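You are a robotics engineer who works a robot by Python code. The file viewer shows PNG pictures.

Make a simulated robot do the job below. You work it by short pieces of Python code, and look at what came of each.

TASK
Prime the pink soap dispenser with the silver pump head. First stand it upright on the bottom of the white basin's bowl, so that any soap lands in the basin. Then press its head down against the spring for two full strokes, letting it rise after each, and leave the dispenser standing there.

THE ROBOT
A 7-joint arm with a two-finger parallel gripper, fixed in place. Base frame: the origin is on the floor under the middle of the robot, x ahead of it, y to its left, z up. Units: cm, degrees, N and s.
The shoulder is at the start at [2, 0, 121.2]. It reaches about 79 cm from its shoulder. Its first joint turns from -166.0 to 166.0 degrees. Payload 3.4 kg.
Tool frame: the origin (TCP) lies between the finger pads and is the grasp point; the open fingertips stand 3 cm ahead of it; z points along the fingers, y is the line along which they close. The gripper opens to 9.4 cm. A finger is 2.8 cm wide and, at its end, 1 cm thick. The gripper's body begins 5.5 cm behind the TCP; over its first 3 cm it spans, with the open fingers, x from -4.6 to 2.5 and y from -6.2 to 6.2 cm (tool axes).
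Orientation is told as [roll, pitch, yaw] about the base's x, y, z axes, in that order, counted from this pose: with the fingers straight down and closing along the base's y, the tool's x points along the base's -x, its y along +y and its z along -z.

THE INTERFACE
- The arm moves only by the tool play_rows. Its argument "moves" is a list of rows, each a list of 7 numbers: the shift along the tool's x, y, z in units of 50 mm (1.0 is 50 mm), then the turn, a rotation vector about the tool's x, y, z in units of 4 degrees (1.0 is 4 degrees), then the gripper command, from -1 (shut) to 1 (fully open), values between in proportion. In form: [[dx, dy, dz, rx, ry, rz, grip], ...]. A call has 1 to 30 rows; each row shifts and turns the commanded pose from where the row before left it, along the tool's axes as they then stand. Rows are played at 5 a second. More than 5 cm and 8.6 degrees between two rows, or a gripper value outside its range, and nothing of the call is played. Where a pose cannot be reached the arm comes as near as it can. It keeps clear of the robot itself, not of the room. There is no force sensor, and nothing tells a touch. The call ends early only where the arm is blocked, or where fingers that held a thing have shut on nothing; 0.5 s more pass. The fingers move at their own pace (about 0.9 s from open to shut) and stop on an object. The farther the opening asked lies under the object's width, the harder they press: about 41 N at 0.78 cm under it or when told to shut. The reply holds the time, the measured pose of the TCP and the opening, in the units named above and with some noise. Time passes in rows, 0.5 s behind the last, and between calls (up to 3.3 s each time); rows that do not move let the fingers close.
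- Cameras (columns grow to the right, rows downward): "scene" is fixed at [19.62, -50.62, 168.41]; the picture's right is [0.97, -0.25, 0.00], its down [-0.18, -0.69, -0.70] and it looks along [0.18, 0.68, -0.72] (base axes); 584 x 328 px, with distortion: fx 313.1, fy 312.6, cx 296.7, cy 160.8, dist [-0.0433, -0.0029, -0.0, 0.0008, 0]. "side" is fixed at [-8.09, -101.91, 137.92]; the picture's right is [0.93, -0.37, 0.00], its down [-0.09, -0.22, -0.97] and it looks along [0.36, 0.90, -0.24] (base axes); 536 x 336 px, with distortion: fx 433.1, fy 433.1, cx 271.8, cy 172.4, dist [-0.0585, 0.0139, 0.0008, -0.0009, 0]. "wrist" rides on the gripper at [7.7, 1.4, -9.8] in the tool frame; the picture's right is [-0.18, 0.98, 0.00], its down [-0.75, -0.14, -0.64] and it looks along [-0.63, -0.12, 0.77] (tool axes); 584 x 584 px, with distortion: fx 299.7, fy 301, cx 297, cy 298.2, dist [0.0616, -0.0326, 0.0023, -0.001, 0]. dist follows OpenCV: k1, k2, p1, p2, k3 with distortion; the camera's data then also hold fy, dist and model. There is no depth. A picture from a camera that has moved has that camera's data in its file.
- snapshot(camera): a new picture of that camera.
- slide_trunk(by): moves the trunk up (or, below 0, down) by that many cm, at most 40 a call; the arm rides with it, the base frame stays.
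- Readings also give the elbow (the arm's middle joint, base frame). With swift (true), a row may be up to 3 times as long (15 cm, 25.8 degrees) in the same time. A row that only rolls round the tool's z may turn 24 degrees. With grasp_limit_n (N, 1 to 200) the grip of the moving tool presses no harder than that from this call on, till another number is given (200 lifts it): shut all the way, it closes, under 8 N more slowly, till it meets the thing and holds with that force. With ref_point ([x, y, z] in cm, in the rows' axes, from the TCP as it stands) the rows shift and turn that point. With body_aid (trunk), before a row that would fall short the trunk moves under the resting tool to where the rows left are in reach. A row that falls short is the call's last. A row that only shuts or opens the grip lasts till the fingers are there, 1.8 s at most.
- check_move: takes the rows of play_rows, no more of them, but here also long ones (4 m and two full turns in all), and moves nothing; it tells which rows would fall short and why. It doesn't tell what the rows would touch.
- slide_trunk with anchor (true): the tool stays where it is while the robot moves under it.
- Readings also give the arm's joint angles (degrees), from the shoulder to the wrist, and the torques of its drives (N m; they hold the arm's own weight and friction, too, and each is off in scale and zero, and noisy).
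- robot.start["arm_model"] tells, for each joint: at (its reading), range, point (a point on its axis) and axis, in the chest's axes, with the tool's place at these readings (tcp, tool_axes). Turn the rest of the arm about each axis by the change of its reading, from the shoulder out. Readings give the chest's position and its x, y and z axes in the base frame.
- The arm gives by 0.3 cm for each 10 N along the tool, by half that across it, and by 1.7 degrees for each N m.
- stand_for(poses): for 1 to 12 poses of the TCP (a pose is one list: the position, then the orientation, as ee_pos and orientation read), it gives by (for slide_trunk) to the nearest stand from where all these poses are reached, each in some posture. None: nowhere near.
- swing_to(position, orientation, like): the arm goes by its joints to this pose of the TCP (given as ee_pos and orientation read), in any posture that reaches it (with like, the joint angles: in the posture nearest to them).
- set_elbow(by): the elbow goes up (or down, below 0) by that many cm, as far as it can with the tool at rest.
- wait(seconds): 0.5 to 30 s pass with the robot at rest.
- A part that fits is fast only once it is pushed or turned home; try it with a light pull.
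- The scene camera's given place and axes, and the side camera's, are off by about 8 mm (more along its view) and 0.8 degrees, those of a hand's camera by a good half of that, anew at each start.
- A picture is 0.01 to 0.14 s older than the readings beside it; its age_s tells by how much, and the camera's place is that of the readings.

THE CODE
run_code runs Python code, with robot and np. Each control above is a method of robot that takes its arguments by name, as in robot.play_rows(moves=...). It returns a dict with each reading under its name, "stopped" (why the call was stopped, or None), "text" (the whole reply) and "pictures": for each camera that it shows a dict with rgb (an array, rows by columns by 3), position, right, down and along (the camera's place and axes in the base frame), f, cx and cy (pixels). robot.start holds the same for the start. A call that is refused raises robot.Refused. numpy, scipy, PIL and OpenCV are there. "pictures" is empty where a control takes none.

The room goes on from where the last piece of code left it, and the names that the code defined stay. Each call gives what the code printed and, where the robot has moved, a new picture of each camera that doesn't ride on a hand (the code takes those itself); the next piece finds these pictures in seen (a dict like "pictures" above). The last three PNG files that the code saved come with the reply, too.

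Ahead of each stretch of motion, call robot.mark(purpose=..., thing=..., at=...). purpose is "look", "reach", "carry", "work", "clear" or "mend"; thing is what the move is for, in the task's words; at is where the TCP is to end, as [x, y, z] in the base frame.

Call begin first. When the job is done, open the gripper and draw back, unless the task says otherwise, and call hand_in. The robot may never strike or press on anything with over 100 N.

Request:
begin()

```text
The code runs in /workdir/runs/start0.
t: 0.0
ee_pos: [29.98, -17.38, 135.72]
orientation: [0.1, 0.1, 0.0]
opening: 9.39
joint angles: [41.6, 8.6, 3.3, 80.8, -34.2, 90.9, -4.1]
joint torques: [0.58, -10.41, 0.45, -5.54, 0.06, -0.01, 0.0]
elbow: [8.17, -5.44, 152.4]
trunk travel left (down, up): [-33.1, 5.5]
chest position: [0.2, 0.07, 121.19]
chest axes: [[1.0, -0.0002, -0.0009], [0.0002, 1.0, -0.0002], [0.0009, 0.0002, 1.0]]
at 0 s; pictures: scene, side
```

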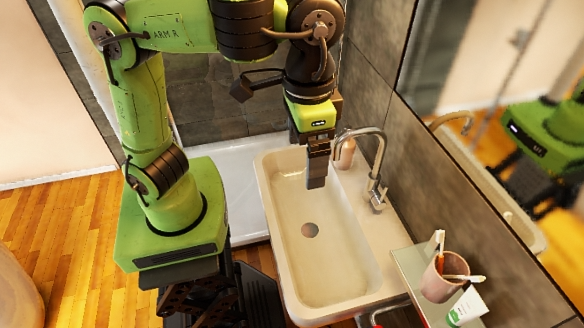

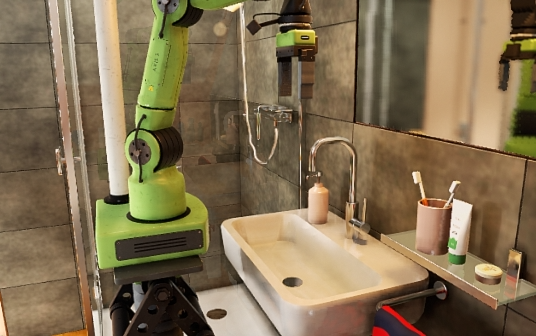

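```python
from PIL import Image
import cv2, json
print(robot.start.keys())
print(robot.start['arm_model'])
P={}
for c in ['scene','side','wrist']:
    r=robot.snapshot(camera=c)
    p=r['pictures'][c]; P[c]=p
    print({k:v for k,v in p.items() if k!='rgb'})
def crop(p,box,s,name):
    im=Image.fromarray(p['rgb']).crop(box); im=im.resize((im.width*s,im.height*s),Image.BICUBIC); im.save(name)
crop(P['scene'],(240,100,460,328),5,'a.png')
crop(P['side'],(210,120,450,336),5,'b.png')
crop(P['wrist'],(0,0,584,584),2,'c.png')
```

```text
dict_keys(['stopped', 'text', 't', 'ee_pos', 'orientation', 'opening', 'joint angles', 'joint torques', 'elbow', 'trunk travel left (down, up)', 'chest position', 'chest axes', 'pictures', 'arm_model'])
{'at': [41.59, 8.55, 3.27, 80.75, -34.21, 90.86, -4.14], 'range': [[-164.0, 164.0], [-84.0, 118.0], [-147.0, 147.0], [2.0, 147.0], [-84.0, 84.0], [-115.0, 115.0], [-172.0, 172.0]], 'point': [[1.91, -0.02, -15.35], [1.89, -0.02, 0.08], [2.96, -0.98, 9.63], [8.12, -5.32, 31.4], [22.59, -16.81, 35.09], [29.75, -17.33, 35.2], [29.76, -17.33, 28.2]], 'axis': [[0.0009, 0.0002, -1.0], [0.6638, 0.7479, 0.0007], [0.1104, -0.0989, 0.989], [0.6205, 0.7841, 0.0092], [0.0158, -0.0008, -0.9999], [0.0723, 0.9974, 0.0003], [0.0009, 0.0003, -1.0]], 'slides': [False, False, False, False, False, False, False], 'tcp': [29.77, -17.32, 14.7], 'tool_axes': [[-1.0, 0.0001, -0.0009], [0.0001, 1.0, 0.0003], [0.0009, 0.0003, -1.0]]}
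{'position': array([ 19.62, -50.62, 168.41]), 'right': array([ 0.9677, -0.2521,  0.    ]), 'down': array([-0.1803, -0.6921, -0.6989]), 'along': array([ 0.1762,  0.6763, -0.7152]), 'f': 313.1, 'cx': 296.7, 'cy': 160.8, 'fy': 312.6, 'dist': array([-0.0433, -0.0029, -0.    ,  0.0008,  0.    ]), 'model': 'radial', 'age_s': 0.025}
{'position': array([  -8.09, -101.91,  137.92]), 'right': array([ 0.9295, -0.3689,  0.    ]), 'down': array([-0.0881, -0.222 , -0.9711]), 'along': array([ 0.3582,  0.9026, -0.2389]), 'f': 433.1, 'cx': 271.8, 'cy': 172.4, 'fy': 433.1, 'dist': array([-0.0585,  0.0139,  0.0008, -0.0009,  0.    ]), 'model': 'radial', 'age_s': 0.035}
{'position': array([ 22.23, -15.82, 145.47]), 'right': array([ 1.855e-01,  9.827e-01, -3.000e-04]), 'down': array([ 0.7549, -0.1423,  0.6401]), 'along': array([ 0.629 , -0.119 , -0.7683]), 'f': 299.7, 'cx': 297.0, 'cy': 298.2, 'fy': 301.0, 'dist': array([ 0.0616, -0.0326,  0.0023, -0.001 ,  0.    ]), 'model': 'radial', 'age_s': 0.032}
at 0 s; pictures: a.png, b.png, c.png
```

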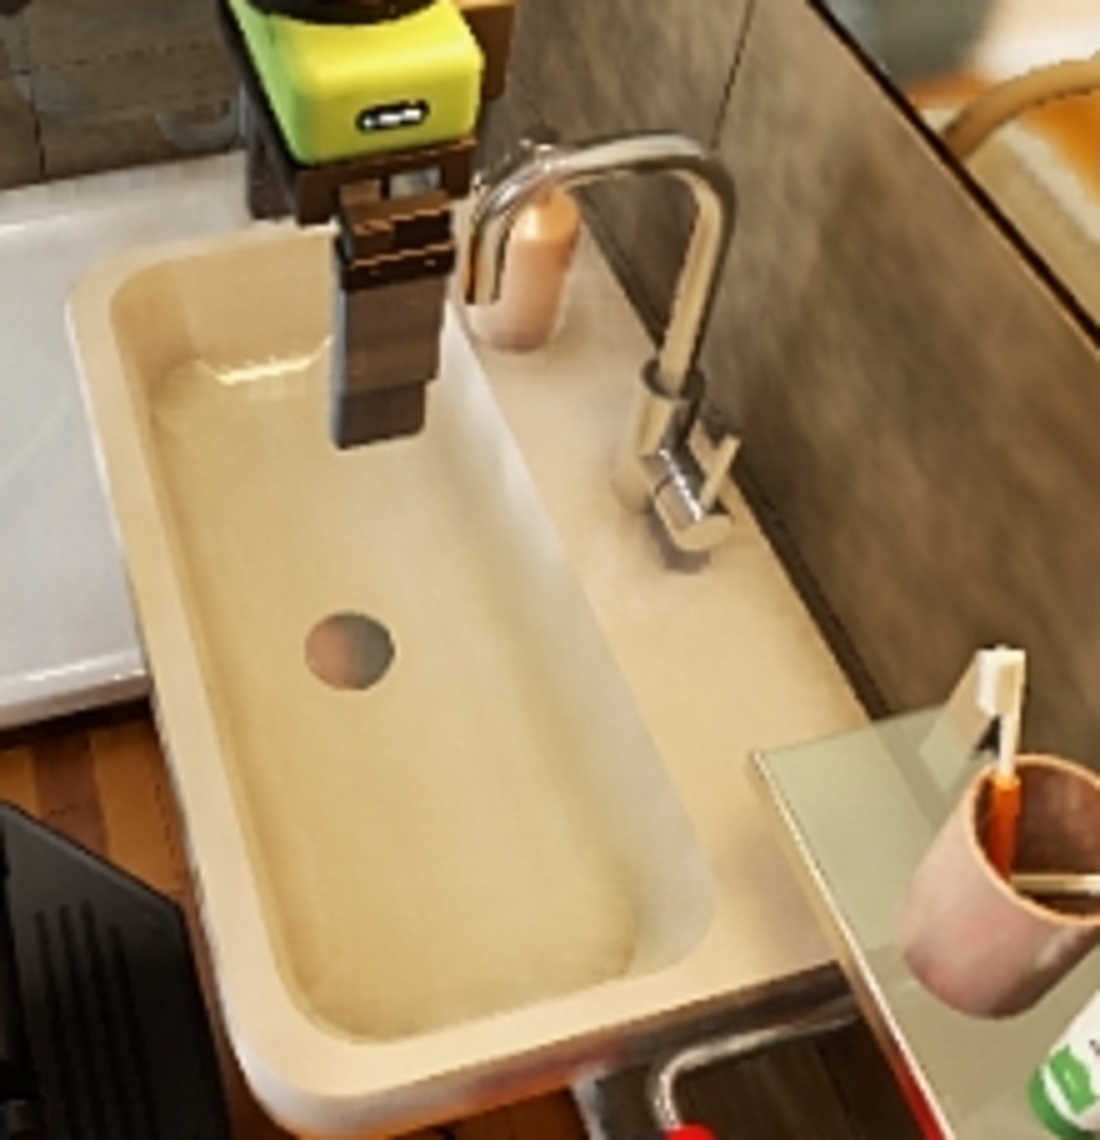

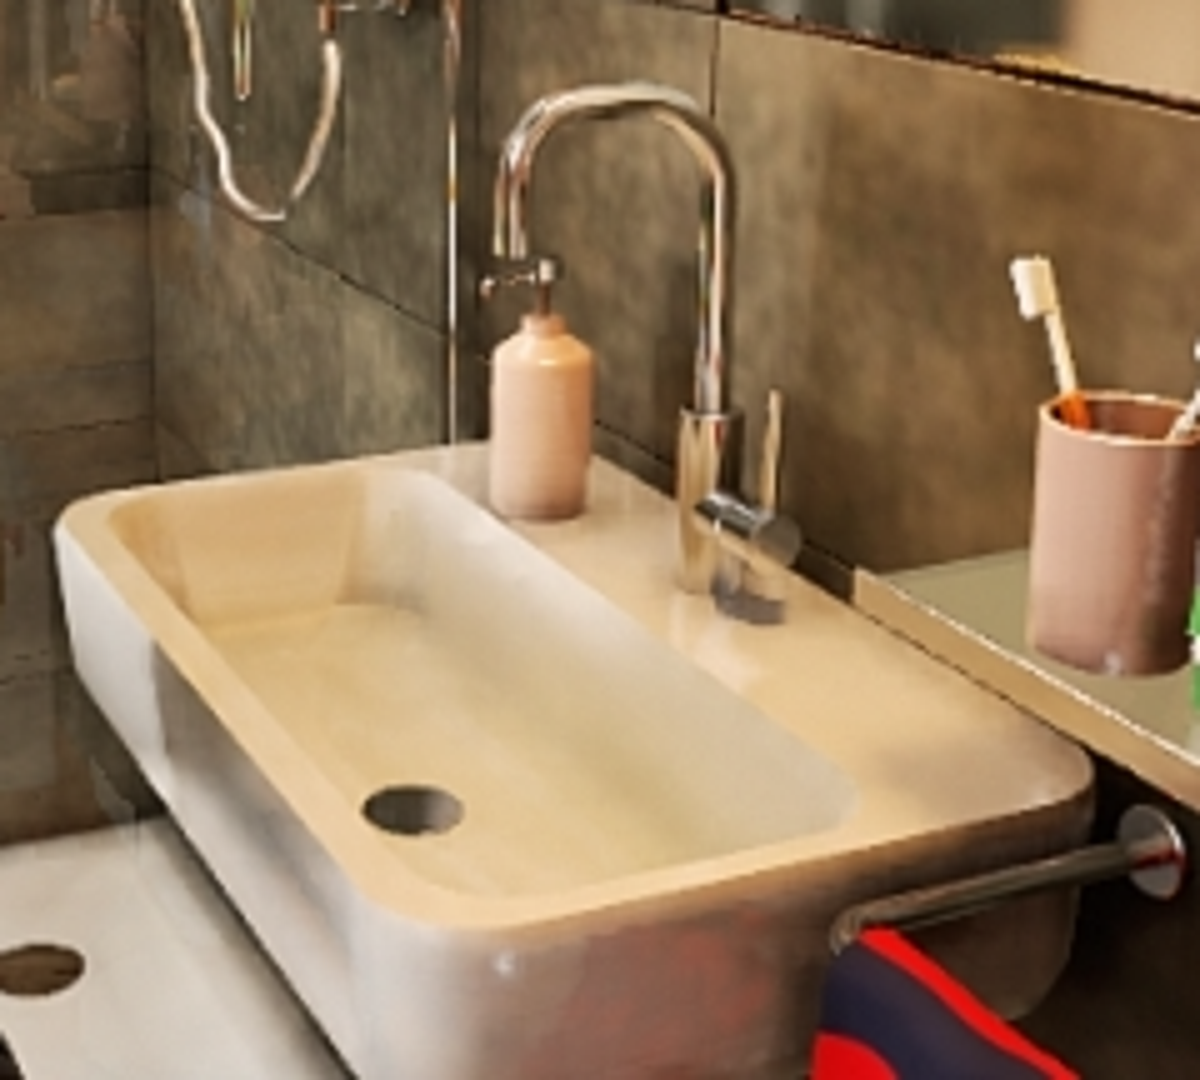

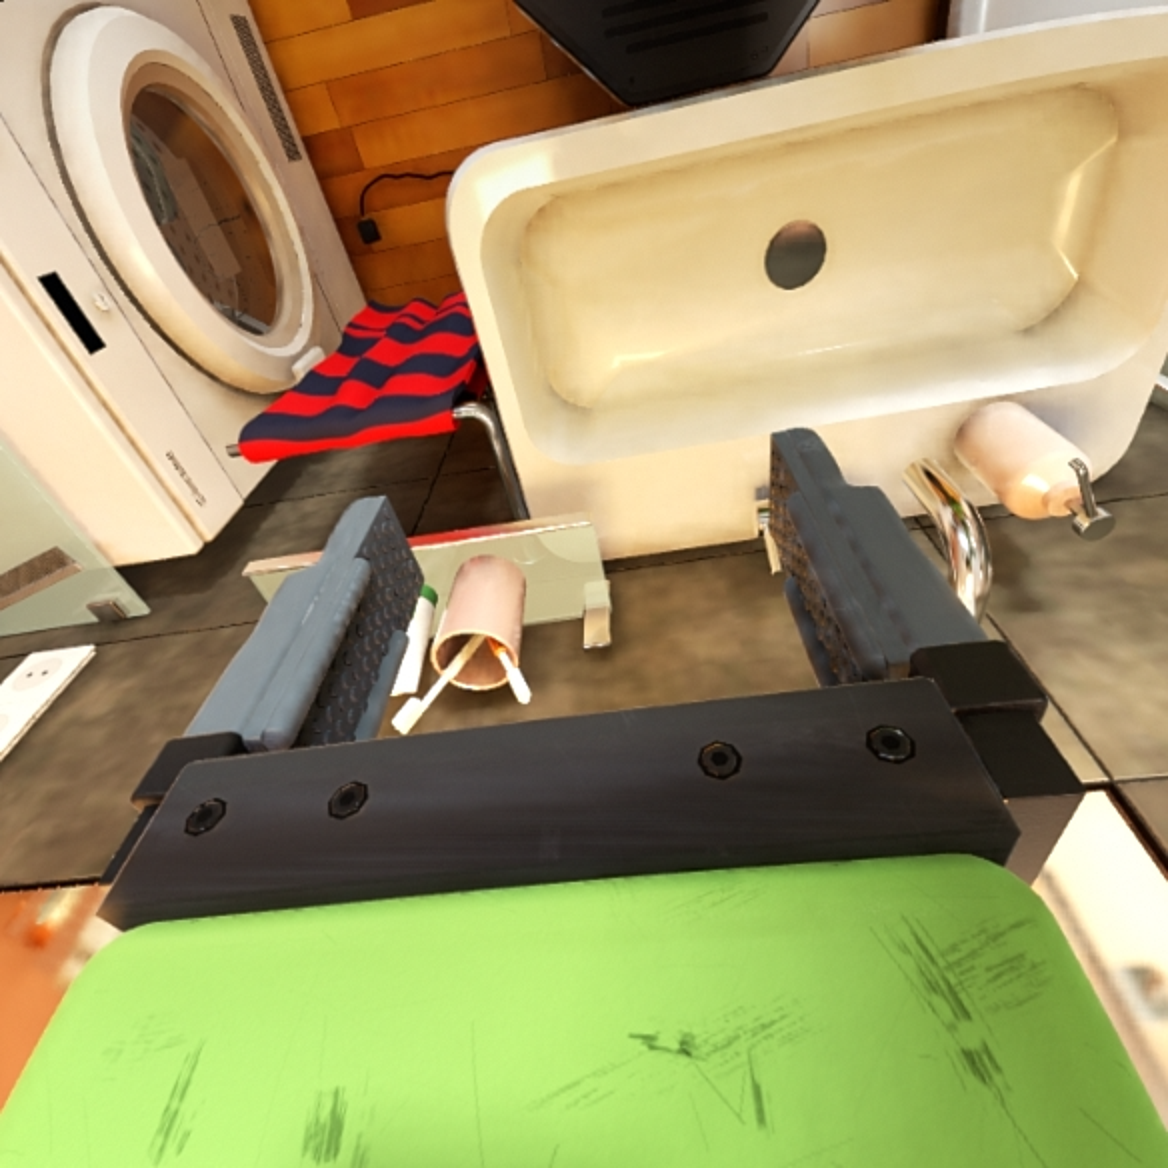

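```python
from PIL import ImageDraw
def K(p): return np.array([[p['f'],0,p['cx']],[0,p.get('fy',p['f']),p['cy']],[0,0,1.]])
def Rm(p): return np.array([p['right'],p['down'],p['along']],float)
def ray(p,uv):
    x=cv2.undistortPoints(np.array([[uv]],float),K(p),np.array(p['dist'],float))[0,0]
    d=Rm(p).T@np.array([x[0],x[1],1]); return np.array(p['position'],float),d/np.linalg.norm(d)
def proj(p,X):
    X=np.atleast_2d(np.array(X,float)); Xc=(X-p['position'])@Rm(p).T
    return cv2.projectPoints(Xc,np.zeros(3),np.zeros(3),K(p),np.array(p['dist'],float))[0][:,0]
def tri(obs):
    A=np.zeros((3,3));b=np.zeros(3)
    for p,uv in obs:
        o,d=ray(p,uv);M=np.eye(3)-np.outer(d,d);A+=M;b+=M@o
    X=np.linalg.solve(A,b)
    return X.round(2),[ (proj(p,X)[0]-uv).round(1).tolist() for p,uv in obs]
def onz(p,uv,z):
    o,d=ray(p,uv); return (o+d*(z-o[2])/d[2]).round(2)
def zoom(p,box,s,name,pts=None,step=10):
    im=Image.fromarray(p['rgb']).crop(box); im=im.resize((im.width*s,im.height*s),Image.LANCZOS)
    d=ImageDraw.Draw(im)
    for u in range(-(-box[0]//step)*step,box[2],step):
        x=(u-box[0]+.5)*s; d.line([(x,0),(x,8)],fill='cyan'); d.text((x+2,8),str(u),fill='cyan')
        for v in range(-(-box[1]//step)*step,box[3],step):
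            y=(v-box[1]+.5)*s; d.ellipse([x-1,y-1,x+1,y+1],fill='cyan')
    for v in range(-(-box[1]//step)*step,box[3],step):
        y=(v-box[1]+.5)*s; d.line([(0,y),(8,y)],fill='cyan'); d.text((10,y-5),str(v),fill='cyan')
    if pts is not None:
        for q in proj(p,pts):
            x=(q[0]-box[0]+.5)*s;y=(q[1]-box[1]+.5)*s; d.ellipse([x-1.5,y-1.5,x+1.5,y+1.5],fill='blue')
    im.save(name)
def avg(c,n=6):
    ps=[robot.snapshot(camera=c)['pictures'][c] for i in range(n)]
    p=dict(ps[0]); p['rgb']=np.mean([q['rgb'].astype(float) for q in ps],0).round().astype(np.uint8)
    for k in ['position','right','down','along']: p[k]=np.mean([q[k] for q in ps],0)
    return p
zoom(P['scene'],(320,115,400,220),10,'a.png')
zoom(P['side'],(295,130,375,250),9,'b.png')
zoom(P['wrist'],(440,180,584,320),8,'c.png')
```

```text
at 0 s; pictures: a.png, b.png, c.png
```

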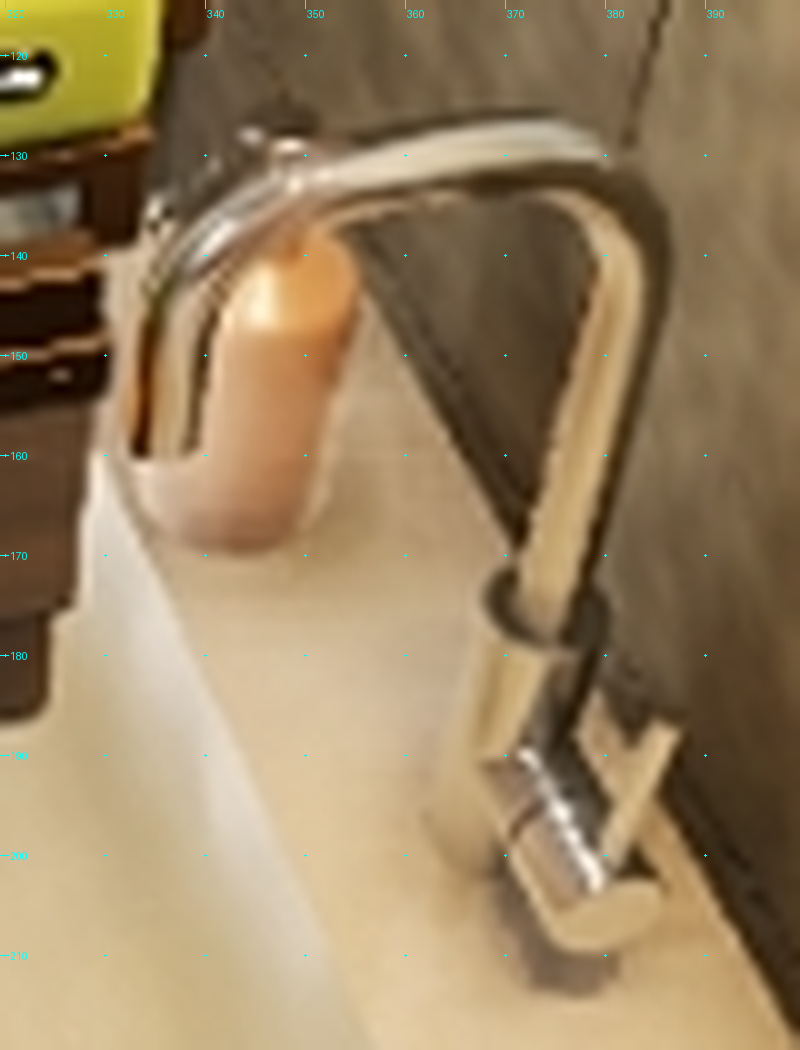

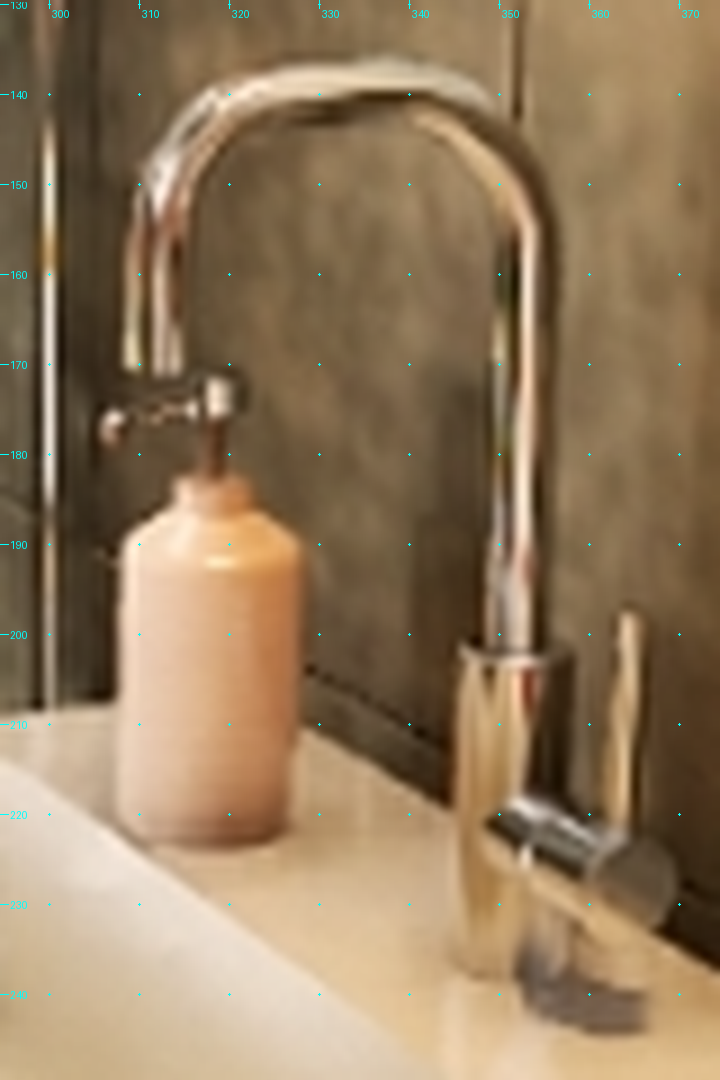

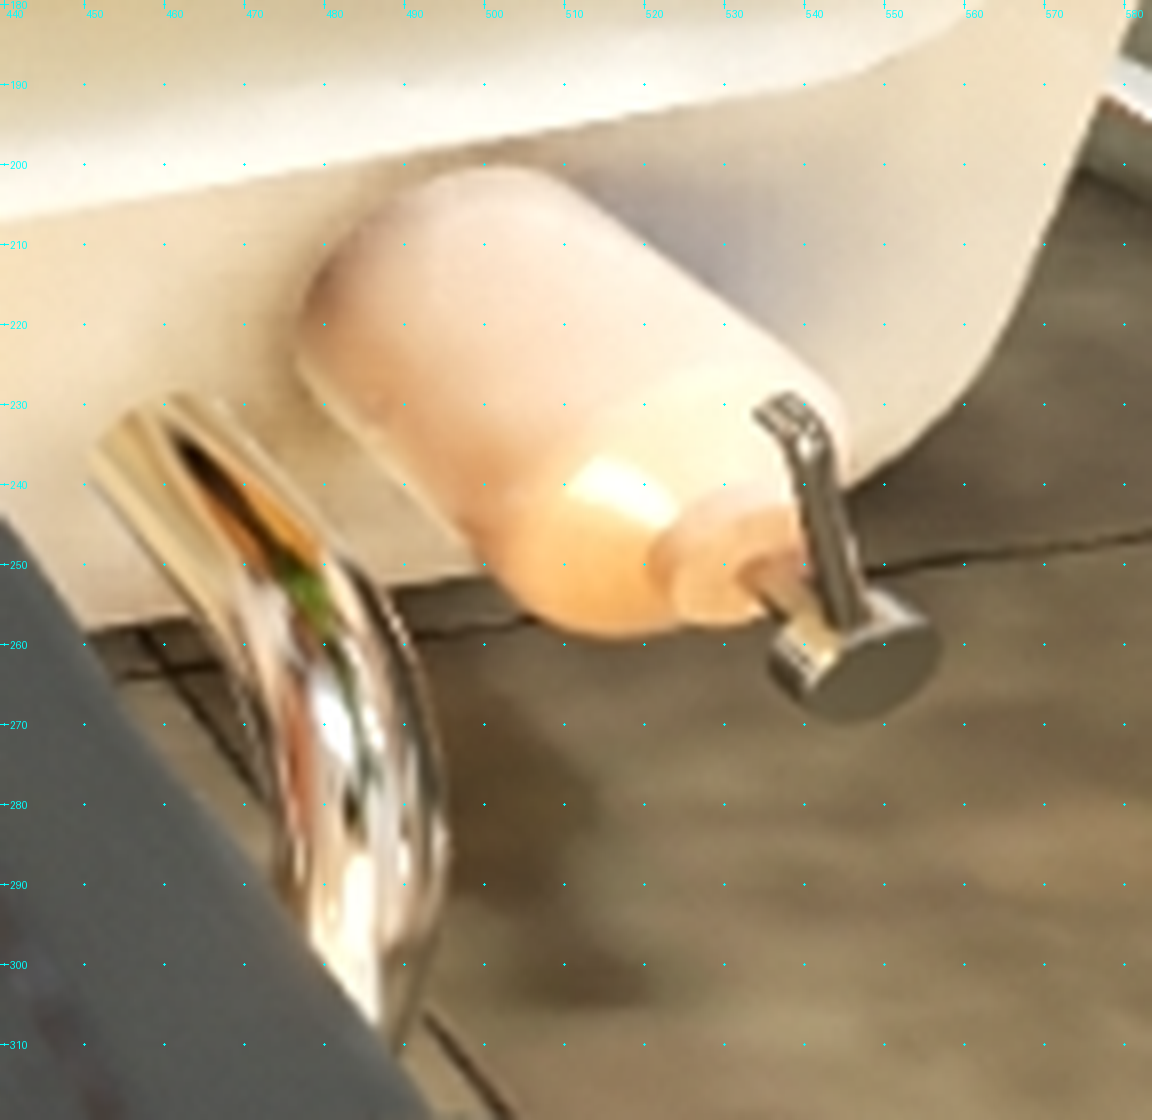

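```python
sc,sd,w=P['scene'],P['side'],P['wrist']
print('head top',tri([(sd,(318.5,171.2)),(w,(548.5,263.3)),(sc,(348,126))]))
print('head top',tri([(sd,(318.5,171.2)),(w,(548.5,263.3))]))
print('collar top',tri([(sd,(318.2,182.7)),(w,(533,250.5))]))
print('nozzle tip',tri([(sd,(306.8,179)),(w,(536,230.5))]))
print('base',tri([(sd,(317.2,220.6)),(w,(495.5,218)),(sc,(342.8,163.5))]))
print('spout end',tri([(sd,(311.5,171)),(w,(458,234)),(sc,(335.8,159))]))
print('drain',tri([(sd,(210+412/5-.5,120+810/5-.5)),(w,(796/2-.5,255/2-.5)),(sc,(240+350/5-.5,100+651/5-.5))]))
print('tap body top',tri([(sd,(351.7,201.8)),(sc,(374,175))]))
print('tap base',tri([(sd,(351,236.5)),(sc,(367.5,196.5))]))
print('tap top',tri([(sd,(333,139.5)),(sc,(362,131))]))
print('lever tip',tri([(sd,(364.6,197.8)),(sc,(386,187))]))
zoom(sc,(245,135,425,328),6,'a.png')
zoom(sd,(215,195,445,336),5,'b.png')
zoom(w,(215,0,584,300),4,'c.png',step=20)
```

```text
head top (array([ 55.11,  18.24, 105.48]), [[-1.8, -1.1], [5.1, -1.2], [3.0, 2.7]])
head top (array([ 55.51,  17.83, 105.16]), [[-0.1, 0.1], [-0.1, 0.1]])
collar top (array([ 55.44,  17.68, 101.39]), [[-0.1, 0.0], [-0.0, 0.1]])
nozzle tip (array([ 50.12,  15.32, 103.7 ]), [[-0.1, 0.1], [-0.1, 0.3]])
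base (array([55.36, 18.47, 88.55]), [[-1.4, -1.0], [2.8, -2.2], [2.7, 1.7]])
spout end (array([ 44.27,   1.46, 110.25]), [[-1.3, -1.1], [3.9, -1.3], [2.3, 2.4]])
drain (array([38.4 ,  1.68, 77.95]), [[-2.8, -1.1], [2.2, 0.4], [2.3, 2.4]])
tap body top (array([58.22,  3.19, 98.91]), [[-2.7, 0.0], [2.7, 0.5]])
tap base (array([58.57,  3.66, 87.71]), [[-3.5, -0.1], [3.2, 0.7]])
tap top (array([ 50.9 ,   2.53, 118.12]), [[-2.5, -0.0], [2.8, 0.5]])
lever tip (array([ 57.63,  -4.35, 102.35]), [[-2.6, 0.1], [2.6, 0.5]])
at 0 s; pictures: a.png, b.png, c.png
```

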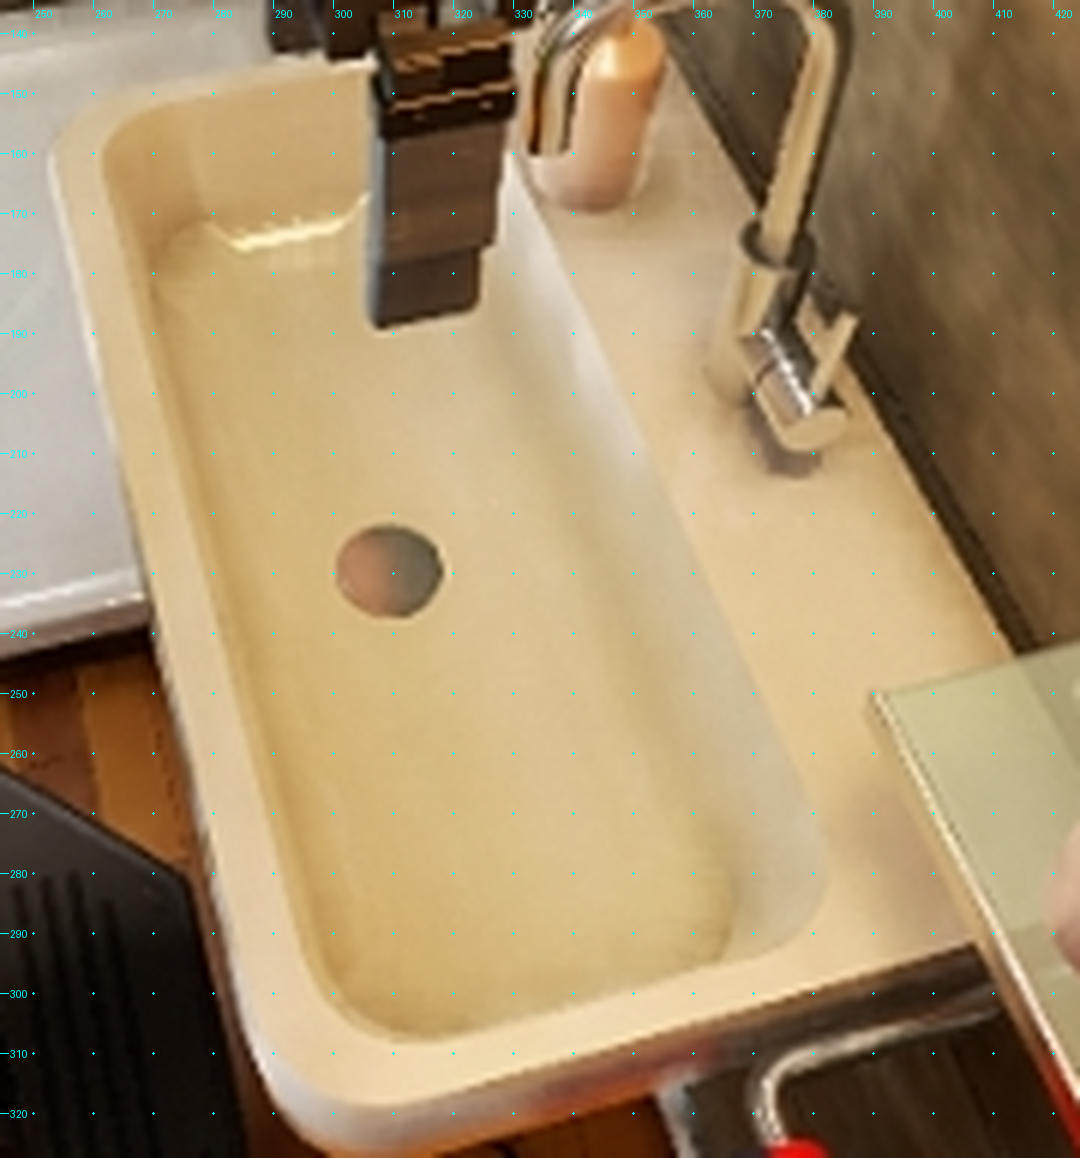

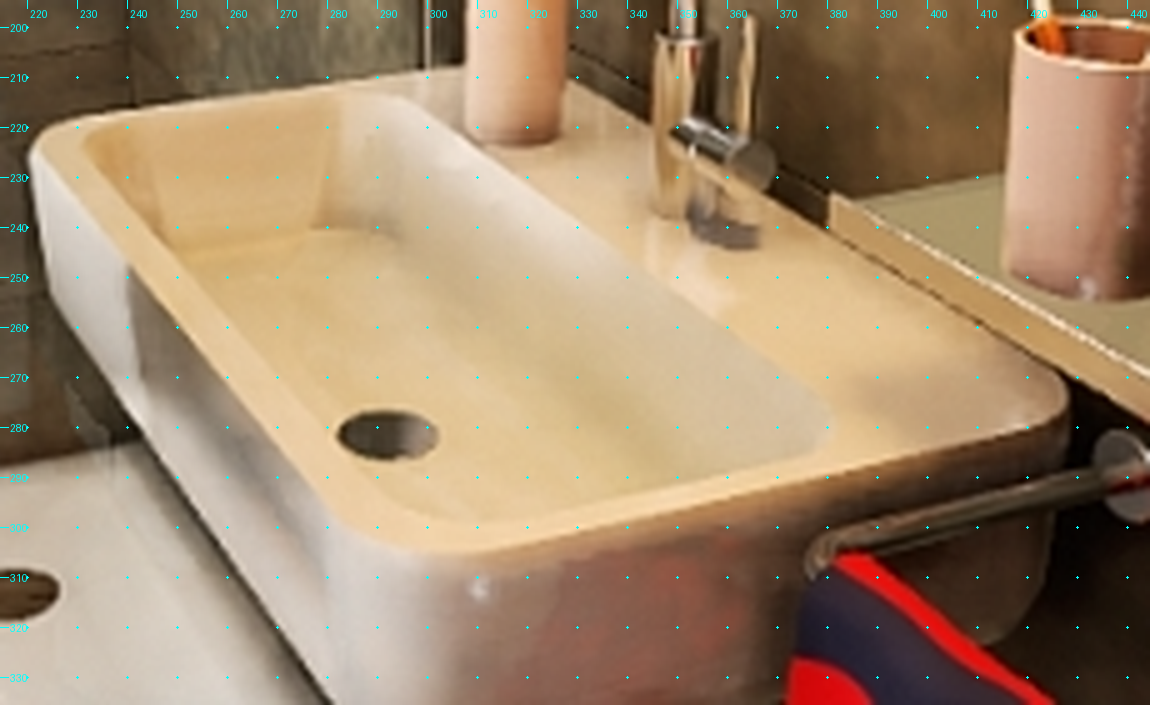

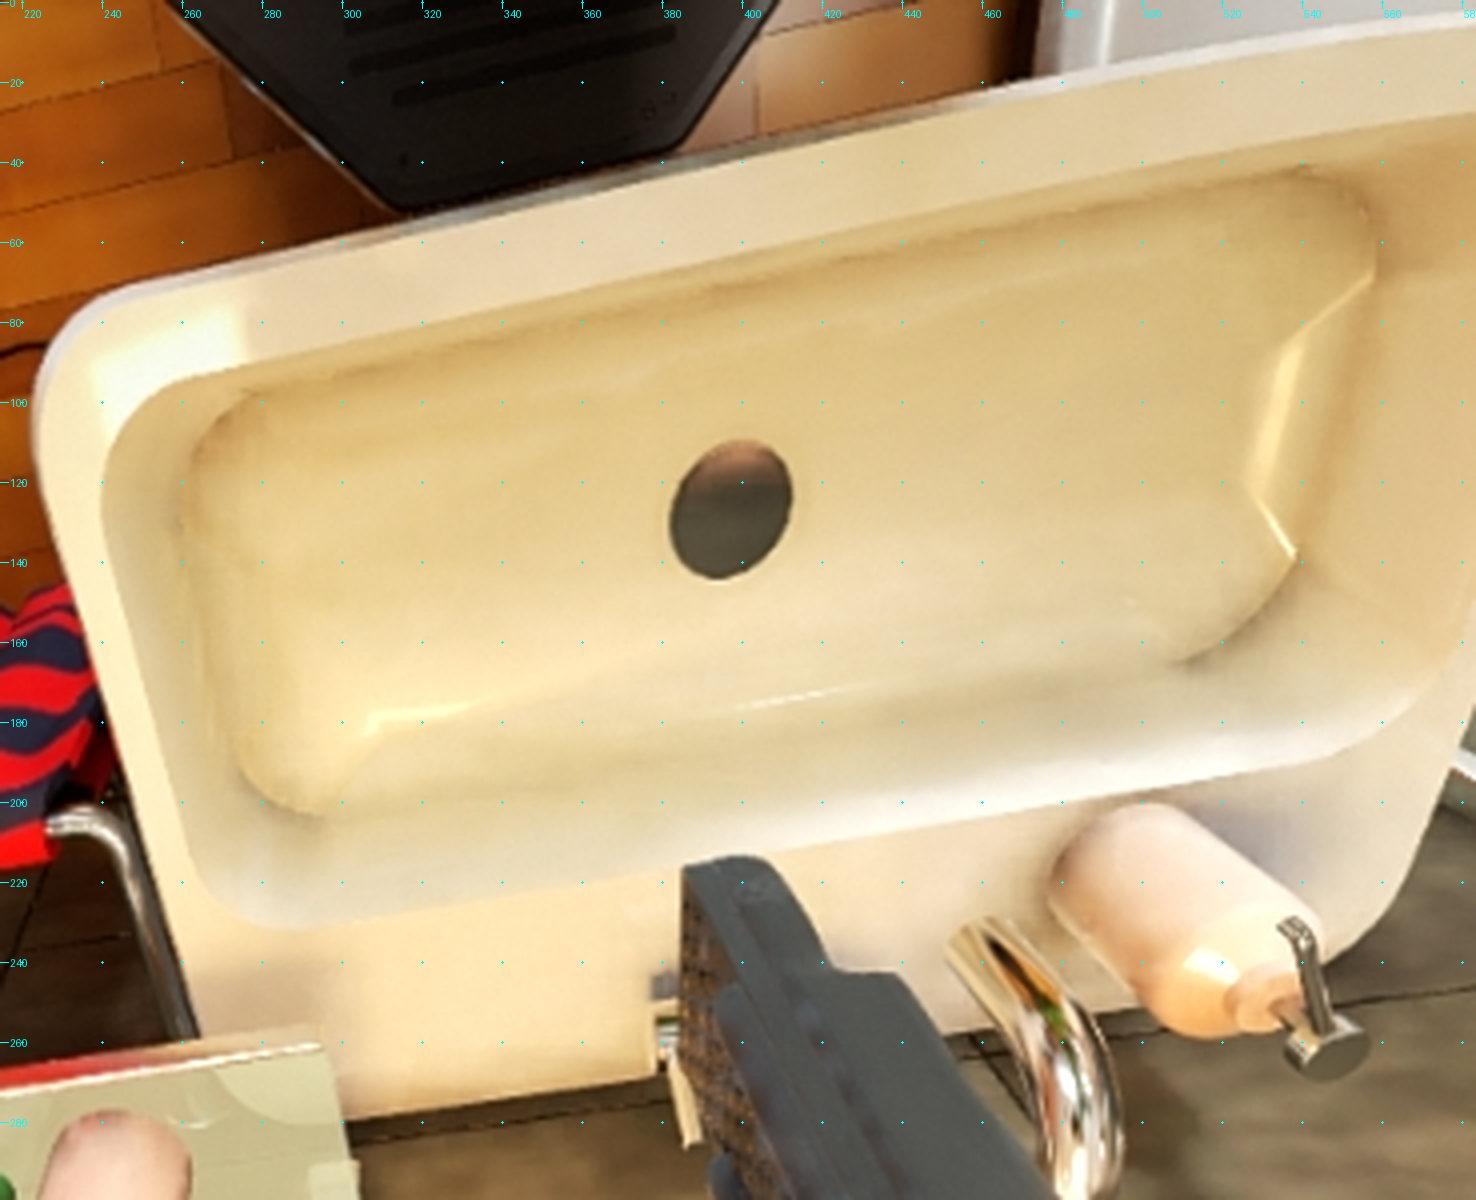

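```python
def ortho(p,z,xr=(15,75),yr=(-40,45),s=8):
    ys=np.arange(yr[1],yr[0],-1/s); xs=np.arange(xr[1],xr[0],-1/s)
    Y,X=np.meshgrid(ys,xs); pts=np.stack([X,Y,np.full_like(X,z)],-1).reshape(-1,3)
    uv=proj(p,pts).reshape(X.shape+(2,)).astype(np.float32)
    im=Image.fromarray(cv2.remap(p['rgb'],uv[...,0],uv[...,1],cv2.INTER_CUBIC)); d=ImageDraw.Draw(im)
    for x in range(xr[0],xr[1],5):
        d.text((0,(xr[1]-x)*s-5),str(x),fill='cyan')
        for y in range(yr[0],yr[1],5):
            a,b=(yr[1]-y)*s,(xr[1]-x)*s; d.ellipse([a-1,b-1,a+1,b+1],fill='blue')
    for y in range(yr[0],yr[1],5): d.text(((yr[1]-y)*s-5,0),str(y),fill='cyan')
    return im
ims=[ortho(p,88.4) for p in (sc,sd,w)]
o=Image.new('RGB',(ims[0].width*2,ims[0].height*3))
for i,m in enumerate(ims): o.paste(m,(0,i*m.height))
for i,p in enumerate((sc,sd,w)): o.paste(ortho(p,78),(m.width,i*m.height))
o.save('a.png')
crop(sd,(0,0,536,336),3,'b.png'); crop(sc,(0,0,584,328),3,'c.png')
```

```text
at 0 s; pictures: a.png, b.png, c.png
```

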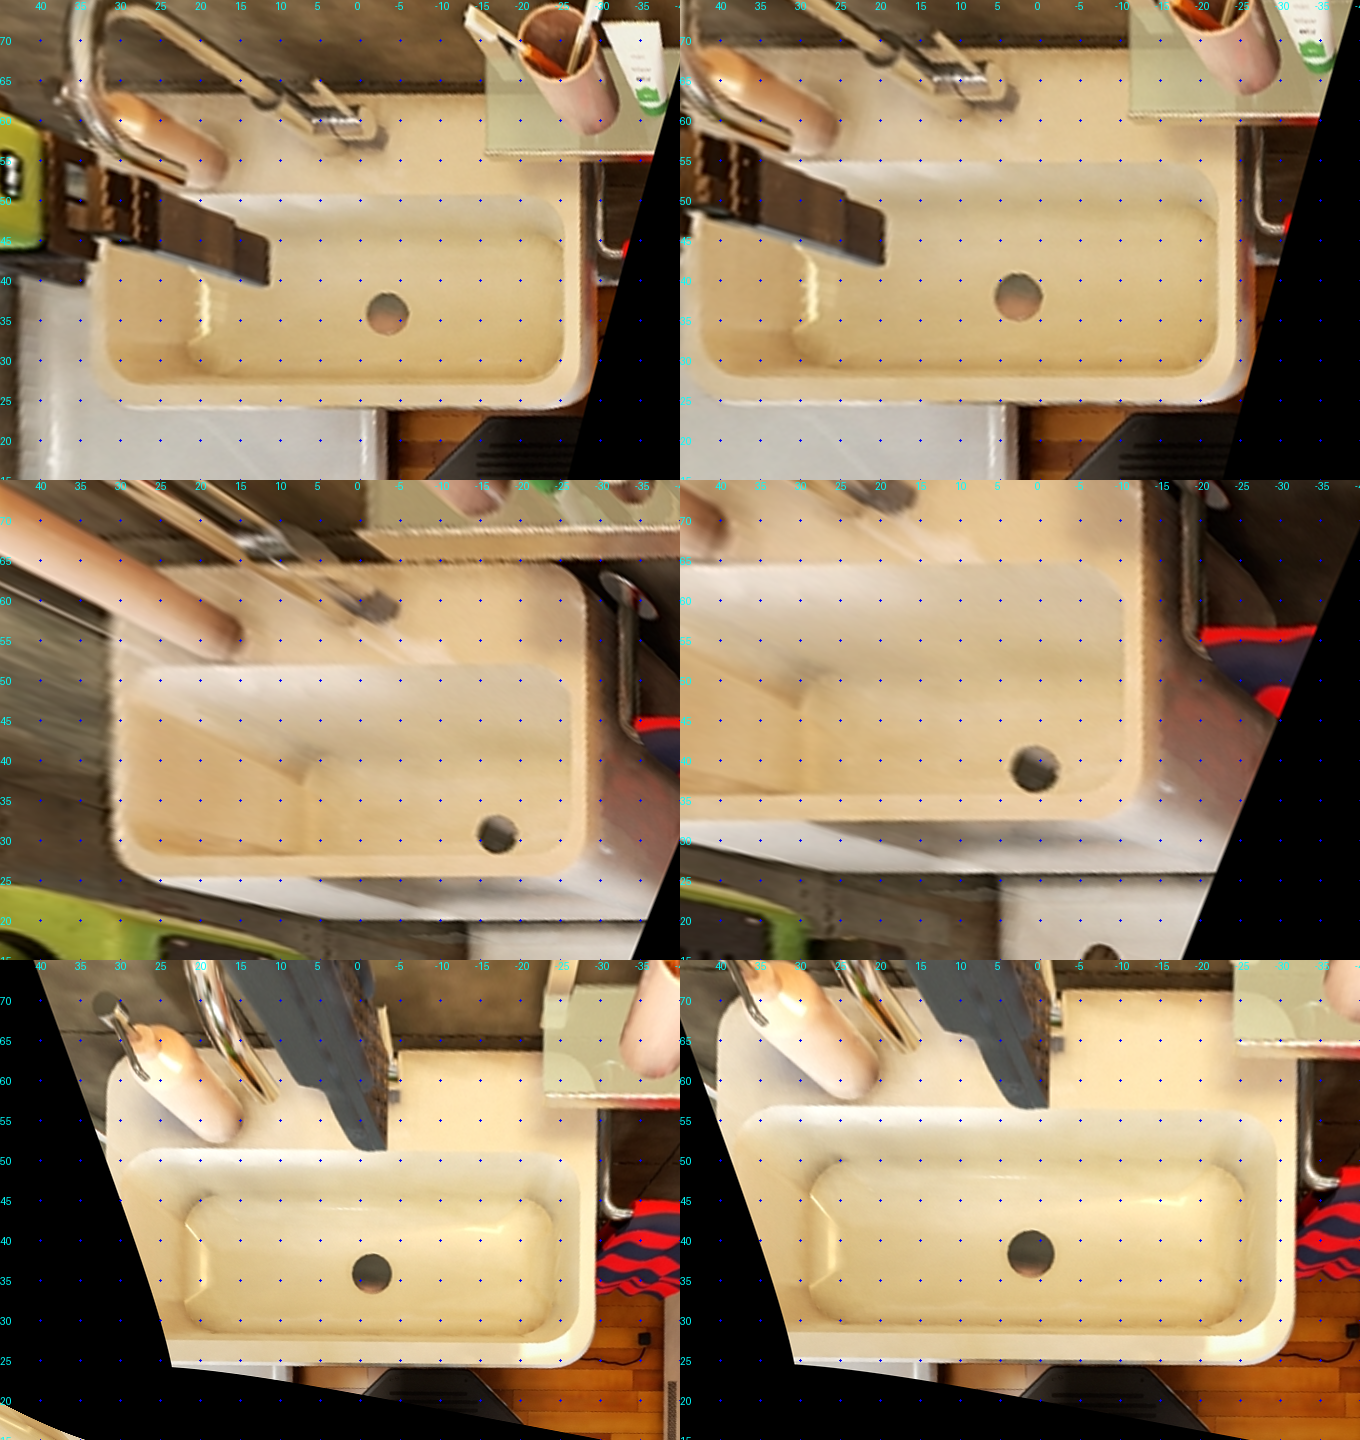

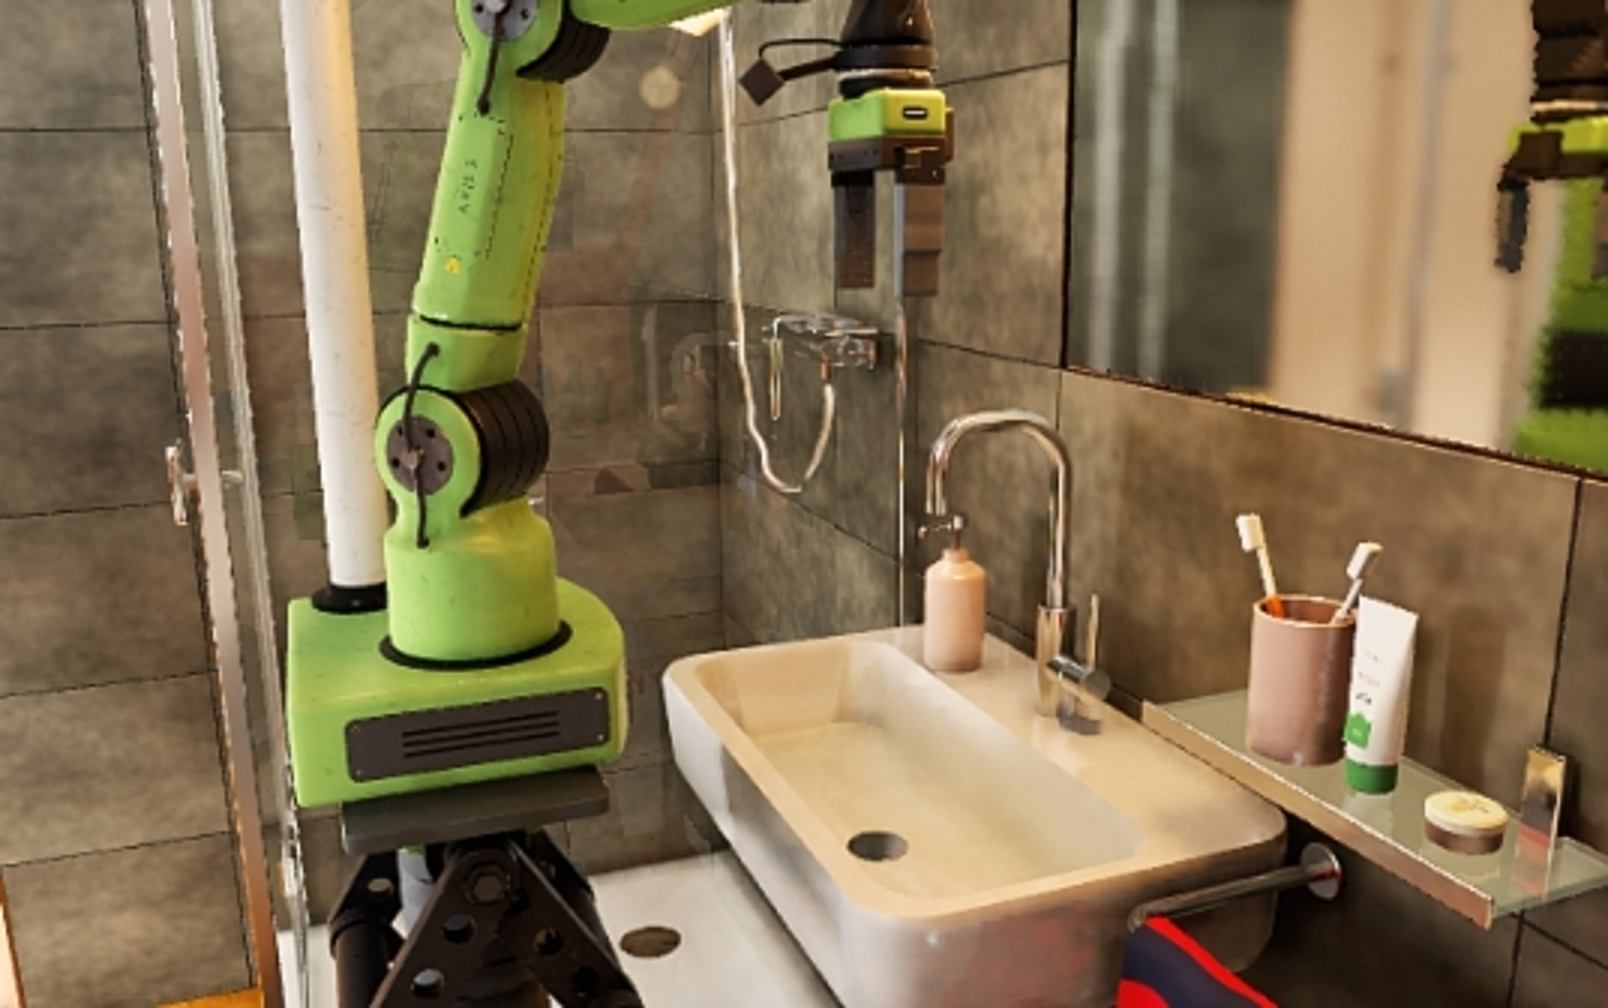

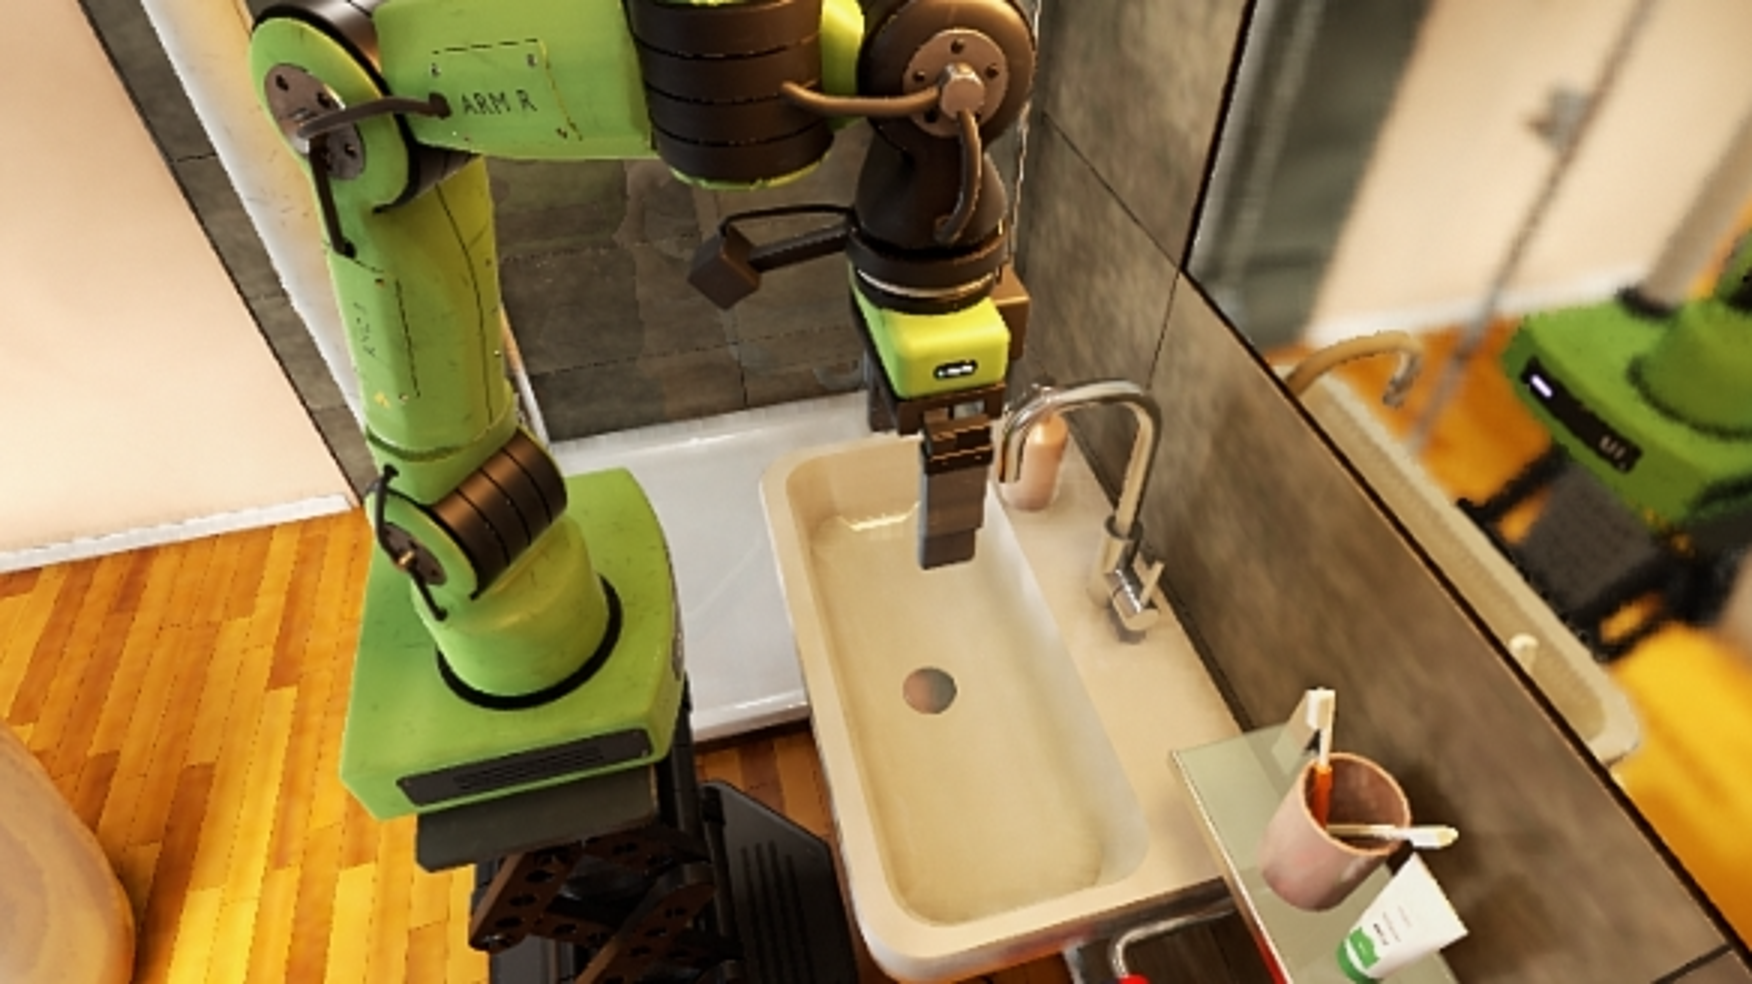

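```python
from scipy.spatial.transform import Rotation as Ro, Slerp
from scipy.interpolate import CubicSpline, PchipInterpolator
R0=np.diag([-1.,1,-1])
def Rof(o): return Ro.from_euler('xyz',o,degrees=True).as_matrix()@R0
cur={'p':np.array(robot.start['ee_pos'],float),'R':Rof([0,0,0]),'g':1.0}
def plan(way,ori=None,v=3.0,g=None,n=None,start=None):
    s0=start or cur
    pts=np.array([s0['p']]+[np.array(q,float) for q in way])
    d=np.r_[0,np.cumsum(np.linalg.norm(np.diff(pts,axis=0),axis=1))]
    f=PchipInterpolator(d,pts) if len(pts)>2 else (lambda s: pts[0]+(pts[1]-pts[0])*s/max(d[-1],1e-9))
    R1=s0['R'] if ori is None else Rof(ori)
    rv=Ro.from_matrix(s0['R'].T@R1).as_rotvec()
    n=n or int(max(2,np.ceil(d[-1]/v*1.3),np.ceil(np.degrees(np.linalg.norm(rv))/5*1.3)))
    t=(np.arange(n)+.5)/n; wv=np.minimum(1,np.minimum(t,1-t)/.25+.1); S=np.cumsum(wv)/wv.sum()
    g1=s0['g'] if g is None else g
    rows=[];p=s0['p'];R=s0['R']
    for s in S:
        q=f(s*d[-1]);Rn=s0['R']@Ro.from_rotvec(rv*s).as_matrix()
        rows.append([*(R.T@(q-p)/5),*(np.degrees(Ro.from_matrix(R.T@Rn).as_rotvec())/4),float(np.clip(s0['g']+(g1-s0['g'])*s,-1,1))]);p=q;R=Rn
    return [[float(x) for x in r] for r in rows],{'p':p,'R':R,'g':g1}
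def show(r):
    for k in ['t','stopped','ee_pos','orientation','opening','joint angles','joint torques','elbow','chest position']: print(k,r.get(k))
def go(rows,end,**kw):
    global cur,last
    r=robot.play_rows(moves=rows,**kw); cur=end; last=r; show(r); return r
rows,e=plan([(39,6,132),(50,16.8,122),(55.3,18,110),(55.3,18,100)],[0,0,22],v=3.5)
print(len(rows)); print(robot.check_move(moves=rows)['text'])
print(robot.stand_for(poses=[[55.3,18,100,0,0,22],[55.3,18,111,0,0,22],[38.6,14,89,0,0,22],[38.6,14,104,0,0,22]])['text'])
def onx(p,uv,x):
    o,d=ray(p,uv); return (o+d*(x-o[0])/d[0]).round(1)
print('glass edge at wall',onx(sd,(300,180),64.5),'mirror corner',onx(sd,(355,122),64),onx(sc,(395,90),64))
print(tri([(sd,(355,122)),(sc,(395,90))]))
```

```text
25
every row is in reach
by: None
glass edge at wall [64.5 50.3 93.4] mirror corner [ 64.   10.9 121.4] [ 64.   13.4 121.2]
(array([ 64.77,  13.37, 121.05]), [[-2.2, 0.1], [2.5, 0.3]])
at 0 s; pictures: scene, side
```

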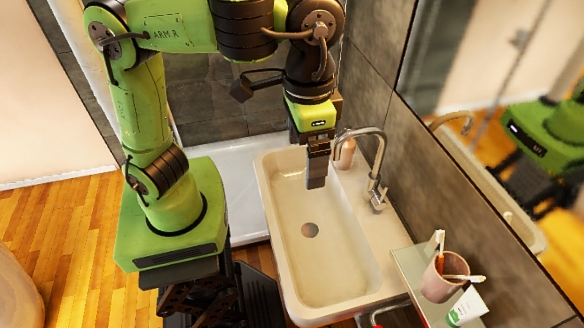

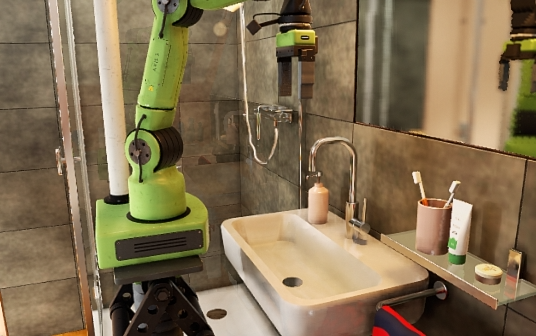

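```python
for q in [[55.3,18,100,0,0,22],[55.3,18,111,0,0,22],[38.6,14,89,0,0,22],[38.6,14,104,0,0,22]]:
    print(q,robot.stand_for(poses=[q])['text'])
r1,e1=plan([(39,6,132),(50,16.8,122),(55.3,18,110),(55.3,18,100)],[0,0,22],n=12)
r2,e2=plan([(55,18,102),(46,16,102),(39,14,97),(38.6,14,89)],n=10,start=e1)
r3,e3=plan([(38.6,14,104)],n=4,start=e2)
c=robot.check_move(moves=r1+r2+r3); print(c)
for x in [56,57,58,59]:
    r1,e1=plan([(39,6,132),(50,16.8,122),(x,18,110),(x,18,100)],[0,0,22],n=20)
    print(x,robot.check_move(moves=r1)['text'])
```

```text
[55.3, 18, 100, 0, 0, 22] by: None
[55.3, 18, 111, 0, 0, 22] by: None
[38.6, 14, 89, 0, 0, 22] by: 0.0
[38.6, 14, 104, 0, 0, 22] by: 0.0
{'stopped': None, 'text': 'every row is in reach', 'every row is in reach': '', 'pictures': {}}
56 every row is in reach
57 every row is in reach
58 would fall short: row 15 (row 15: the arm is stretched; short by 2.9 cm and 1.0 degrees; no clear posture reaches the last pose from here; it does with the tool turned by [6.0, -14.0, 0.0] degrees about the base axes; with body_aid the robot looks for a place from which the rows are in reach)
59 would fall short: row 14, 15 (row 14: the arm is stretched; short by 0.4 cm and 0.0 degrees; no clear posture reaches the last pose from here; it does with the tool turned by [28.0, -12.0, 0.0] degrees about the base axes; with body_aid the robot looks for a place from which the rows are in reach)
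at 0 s; pictures: scene, side
```

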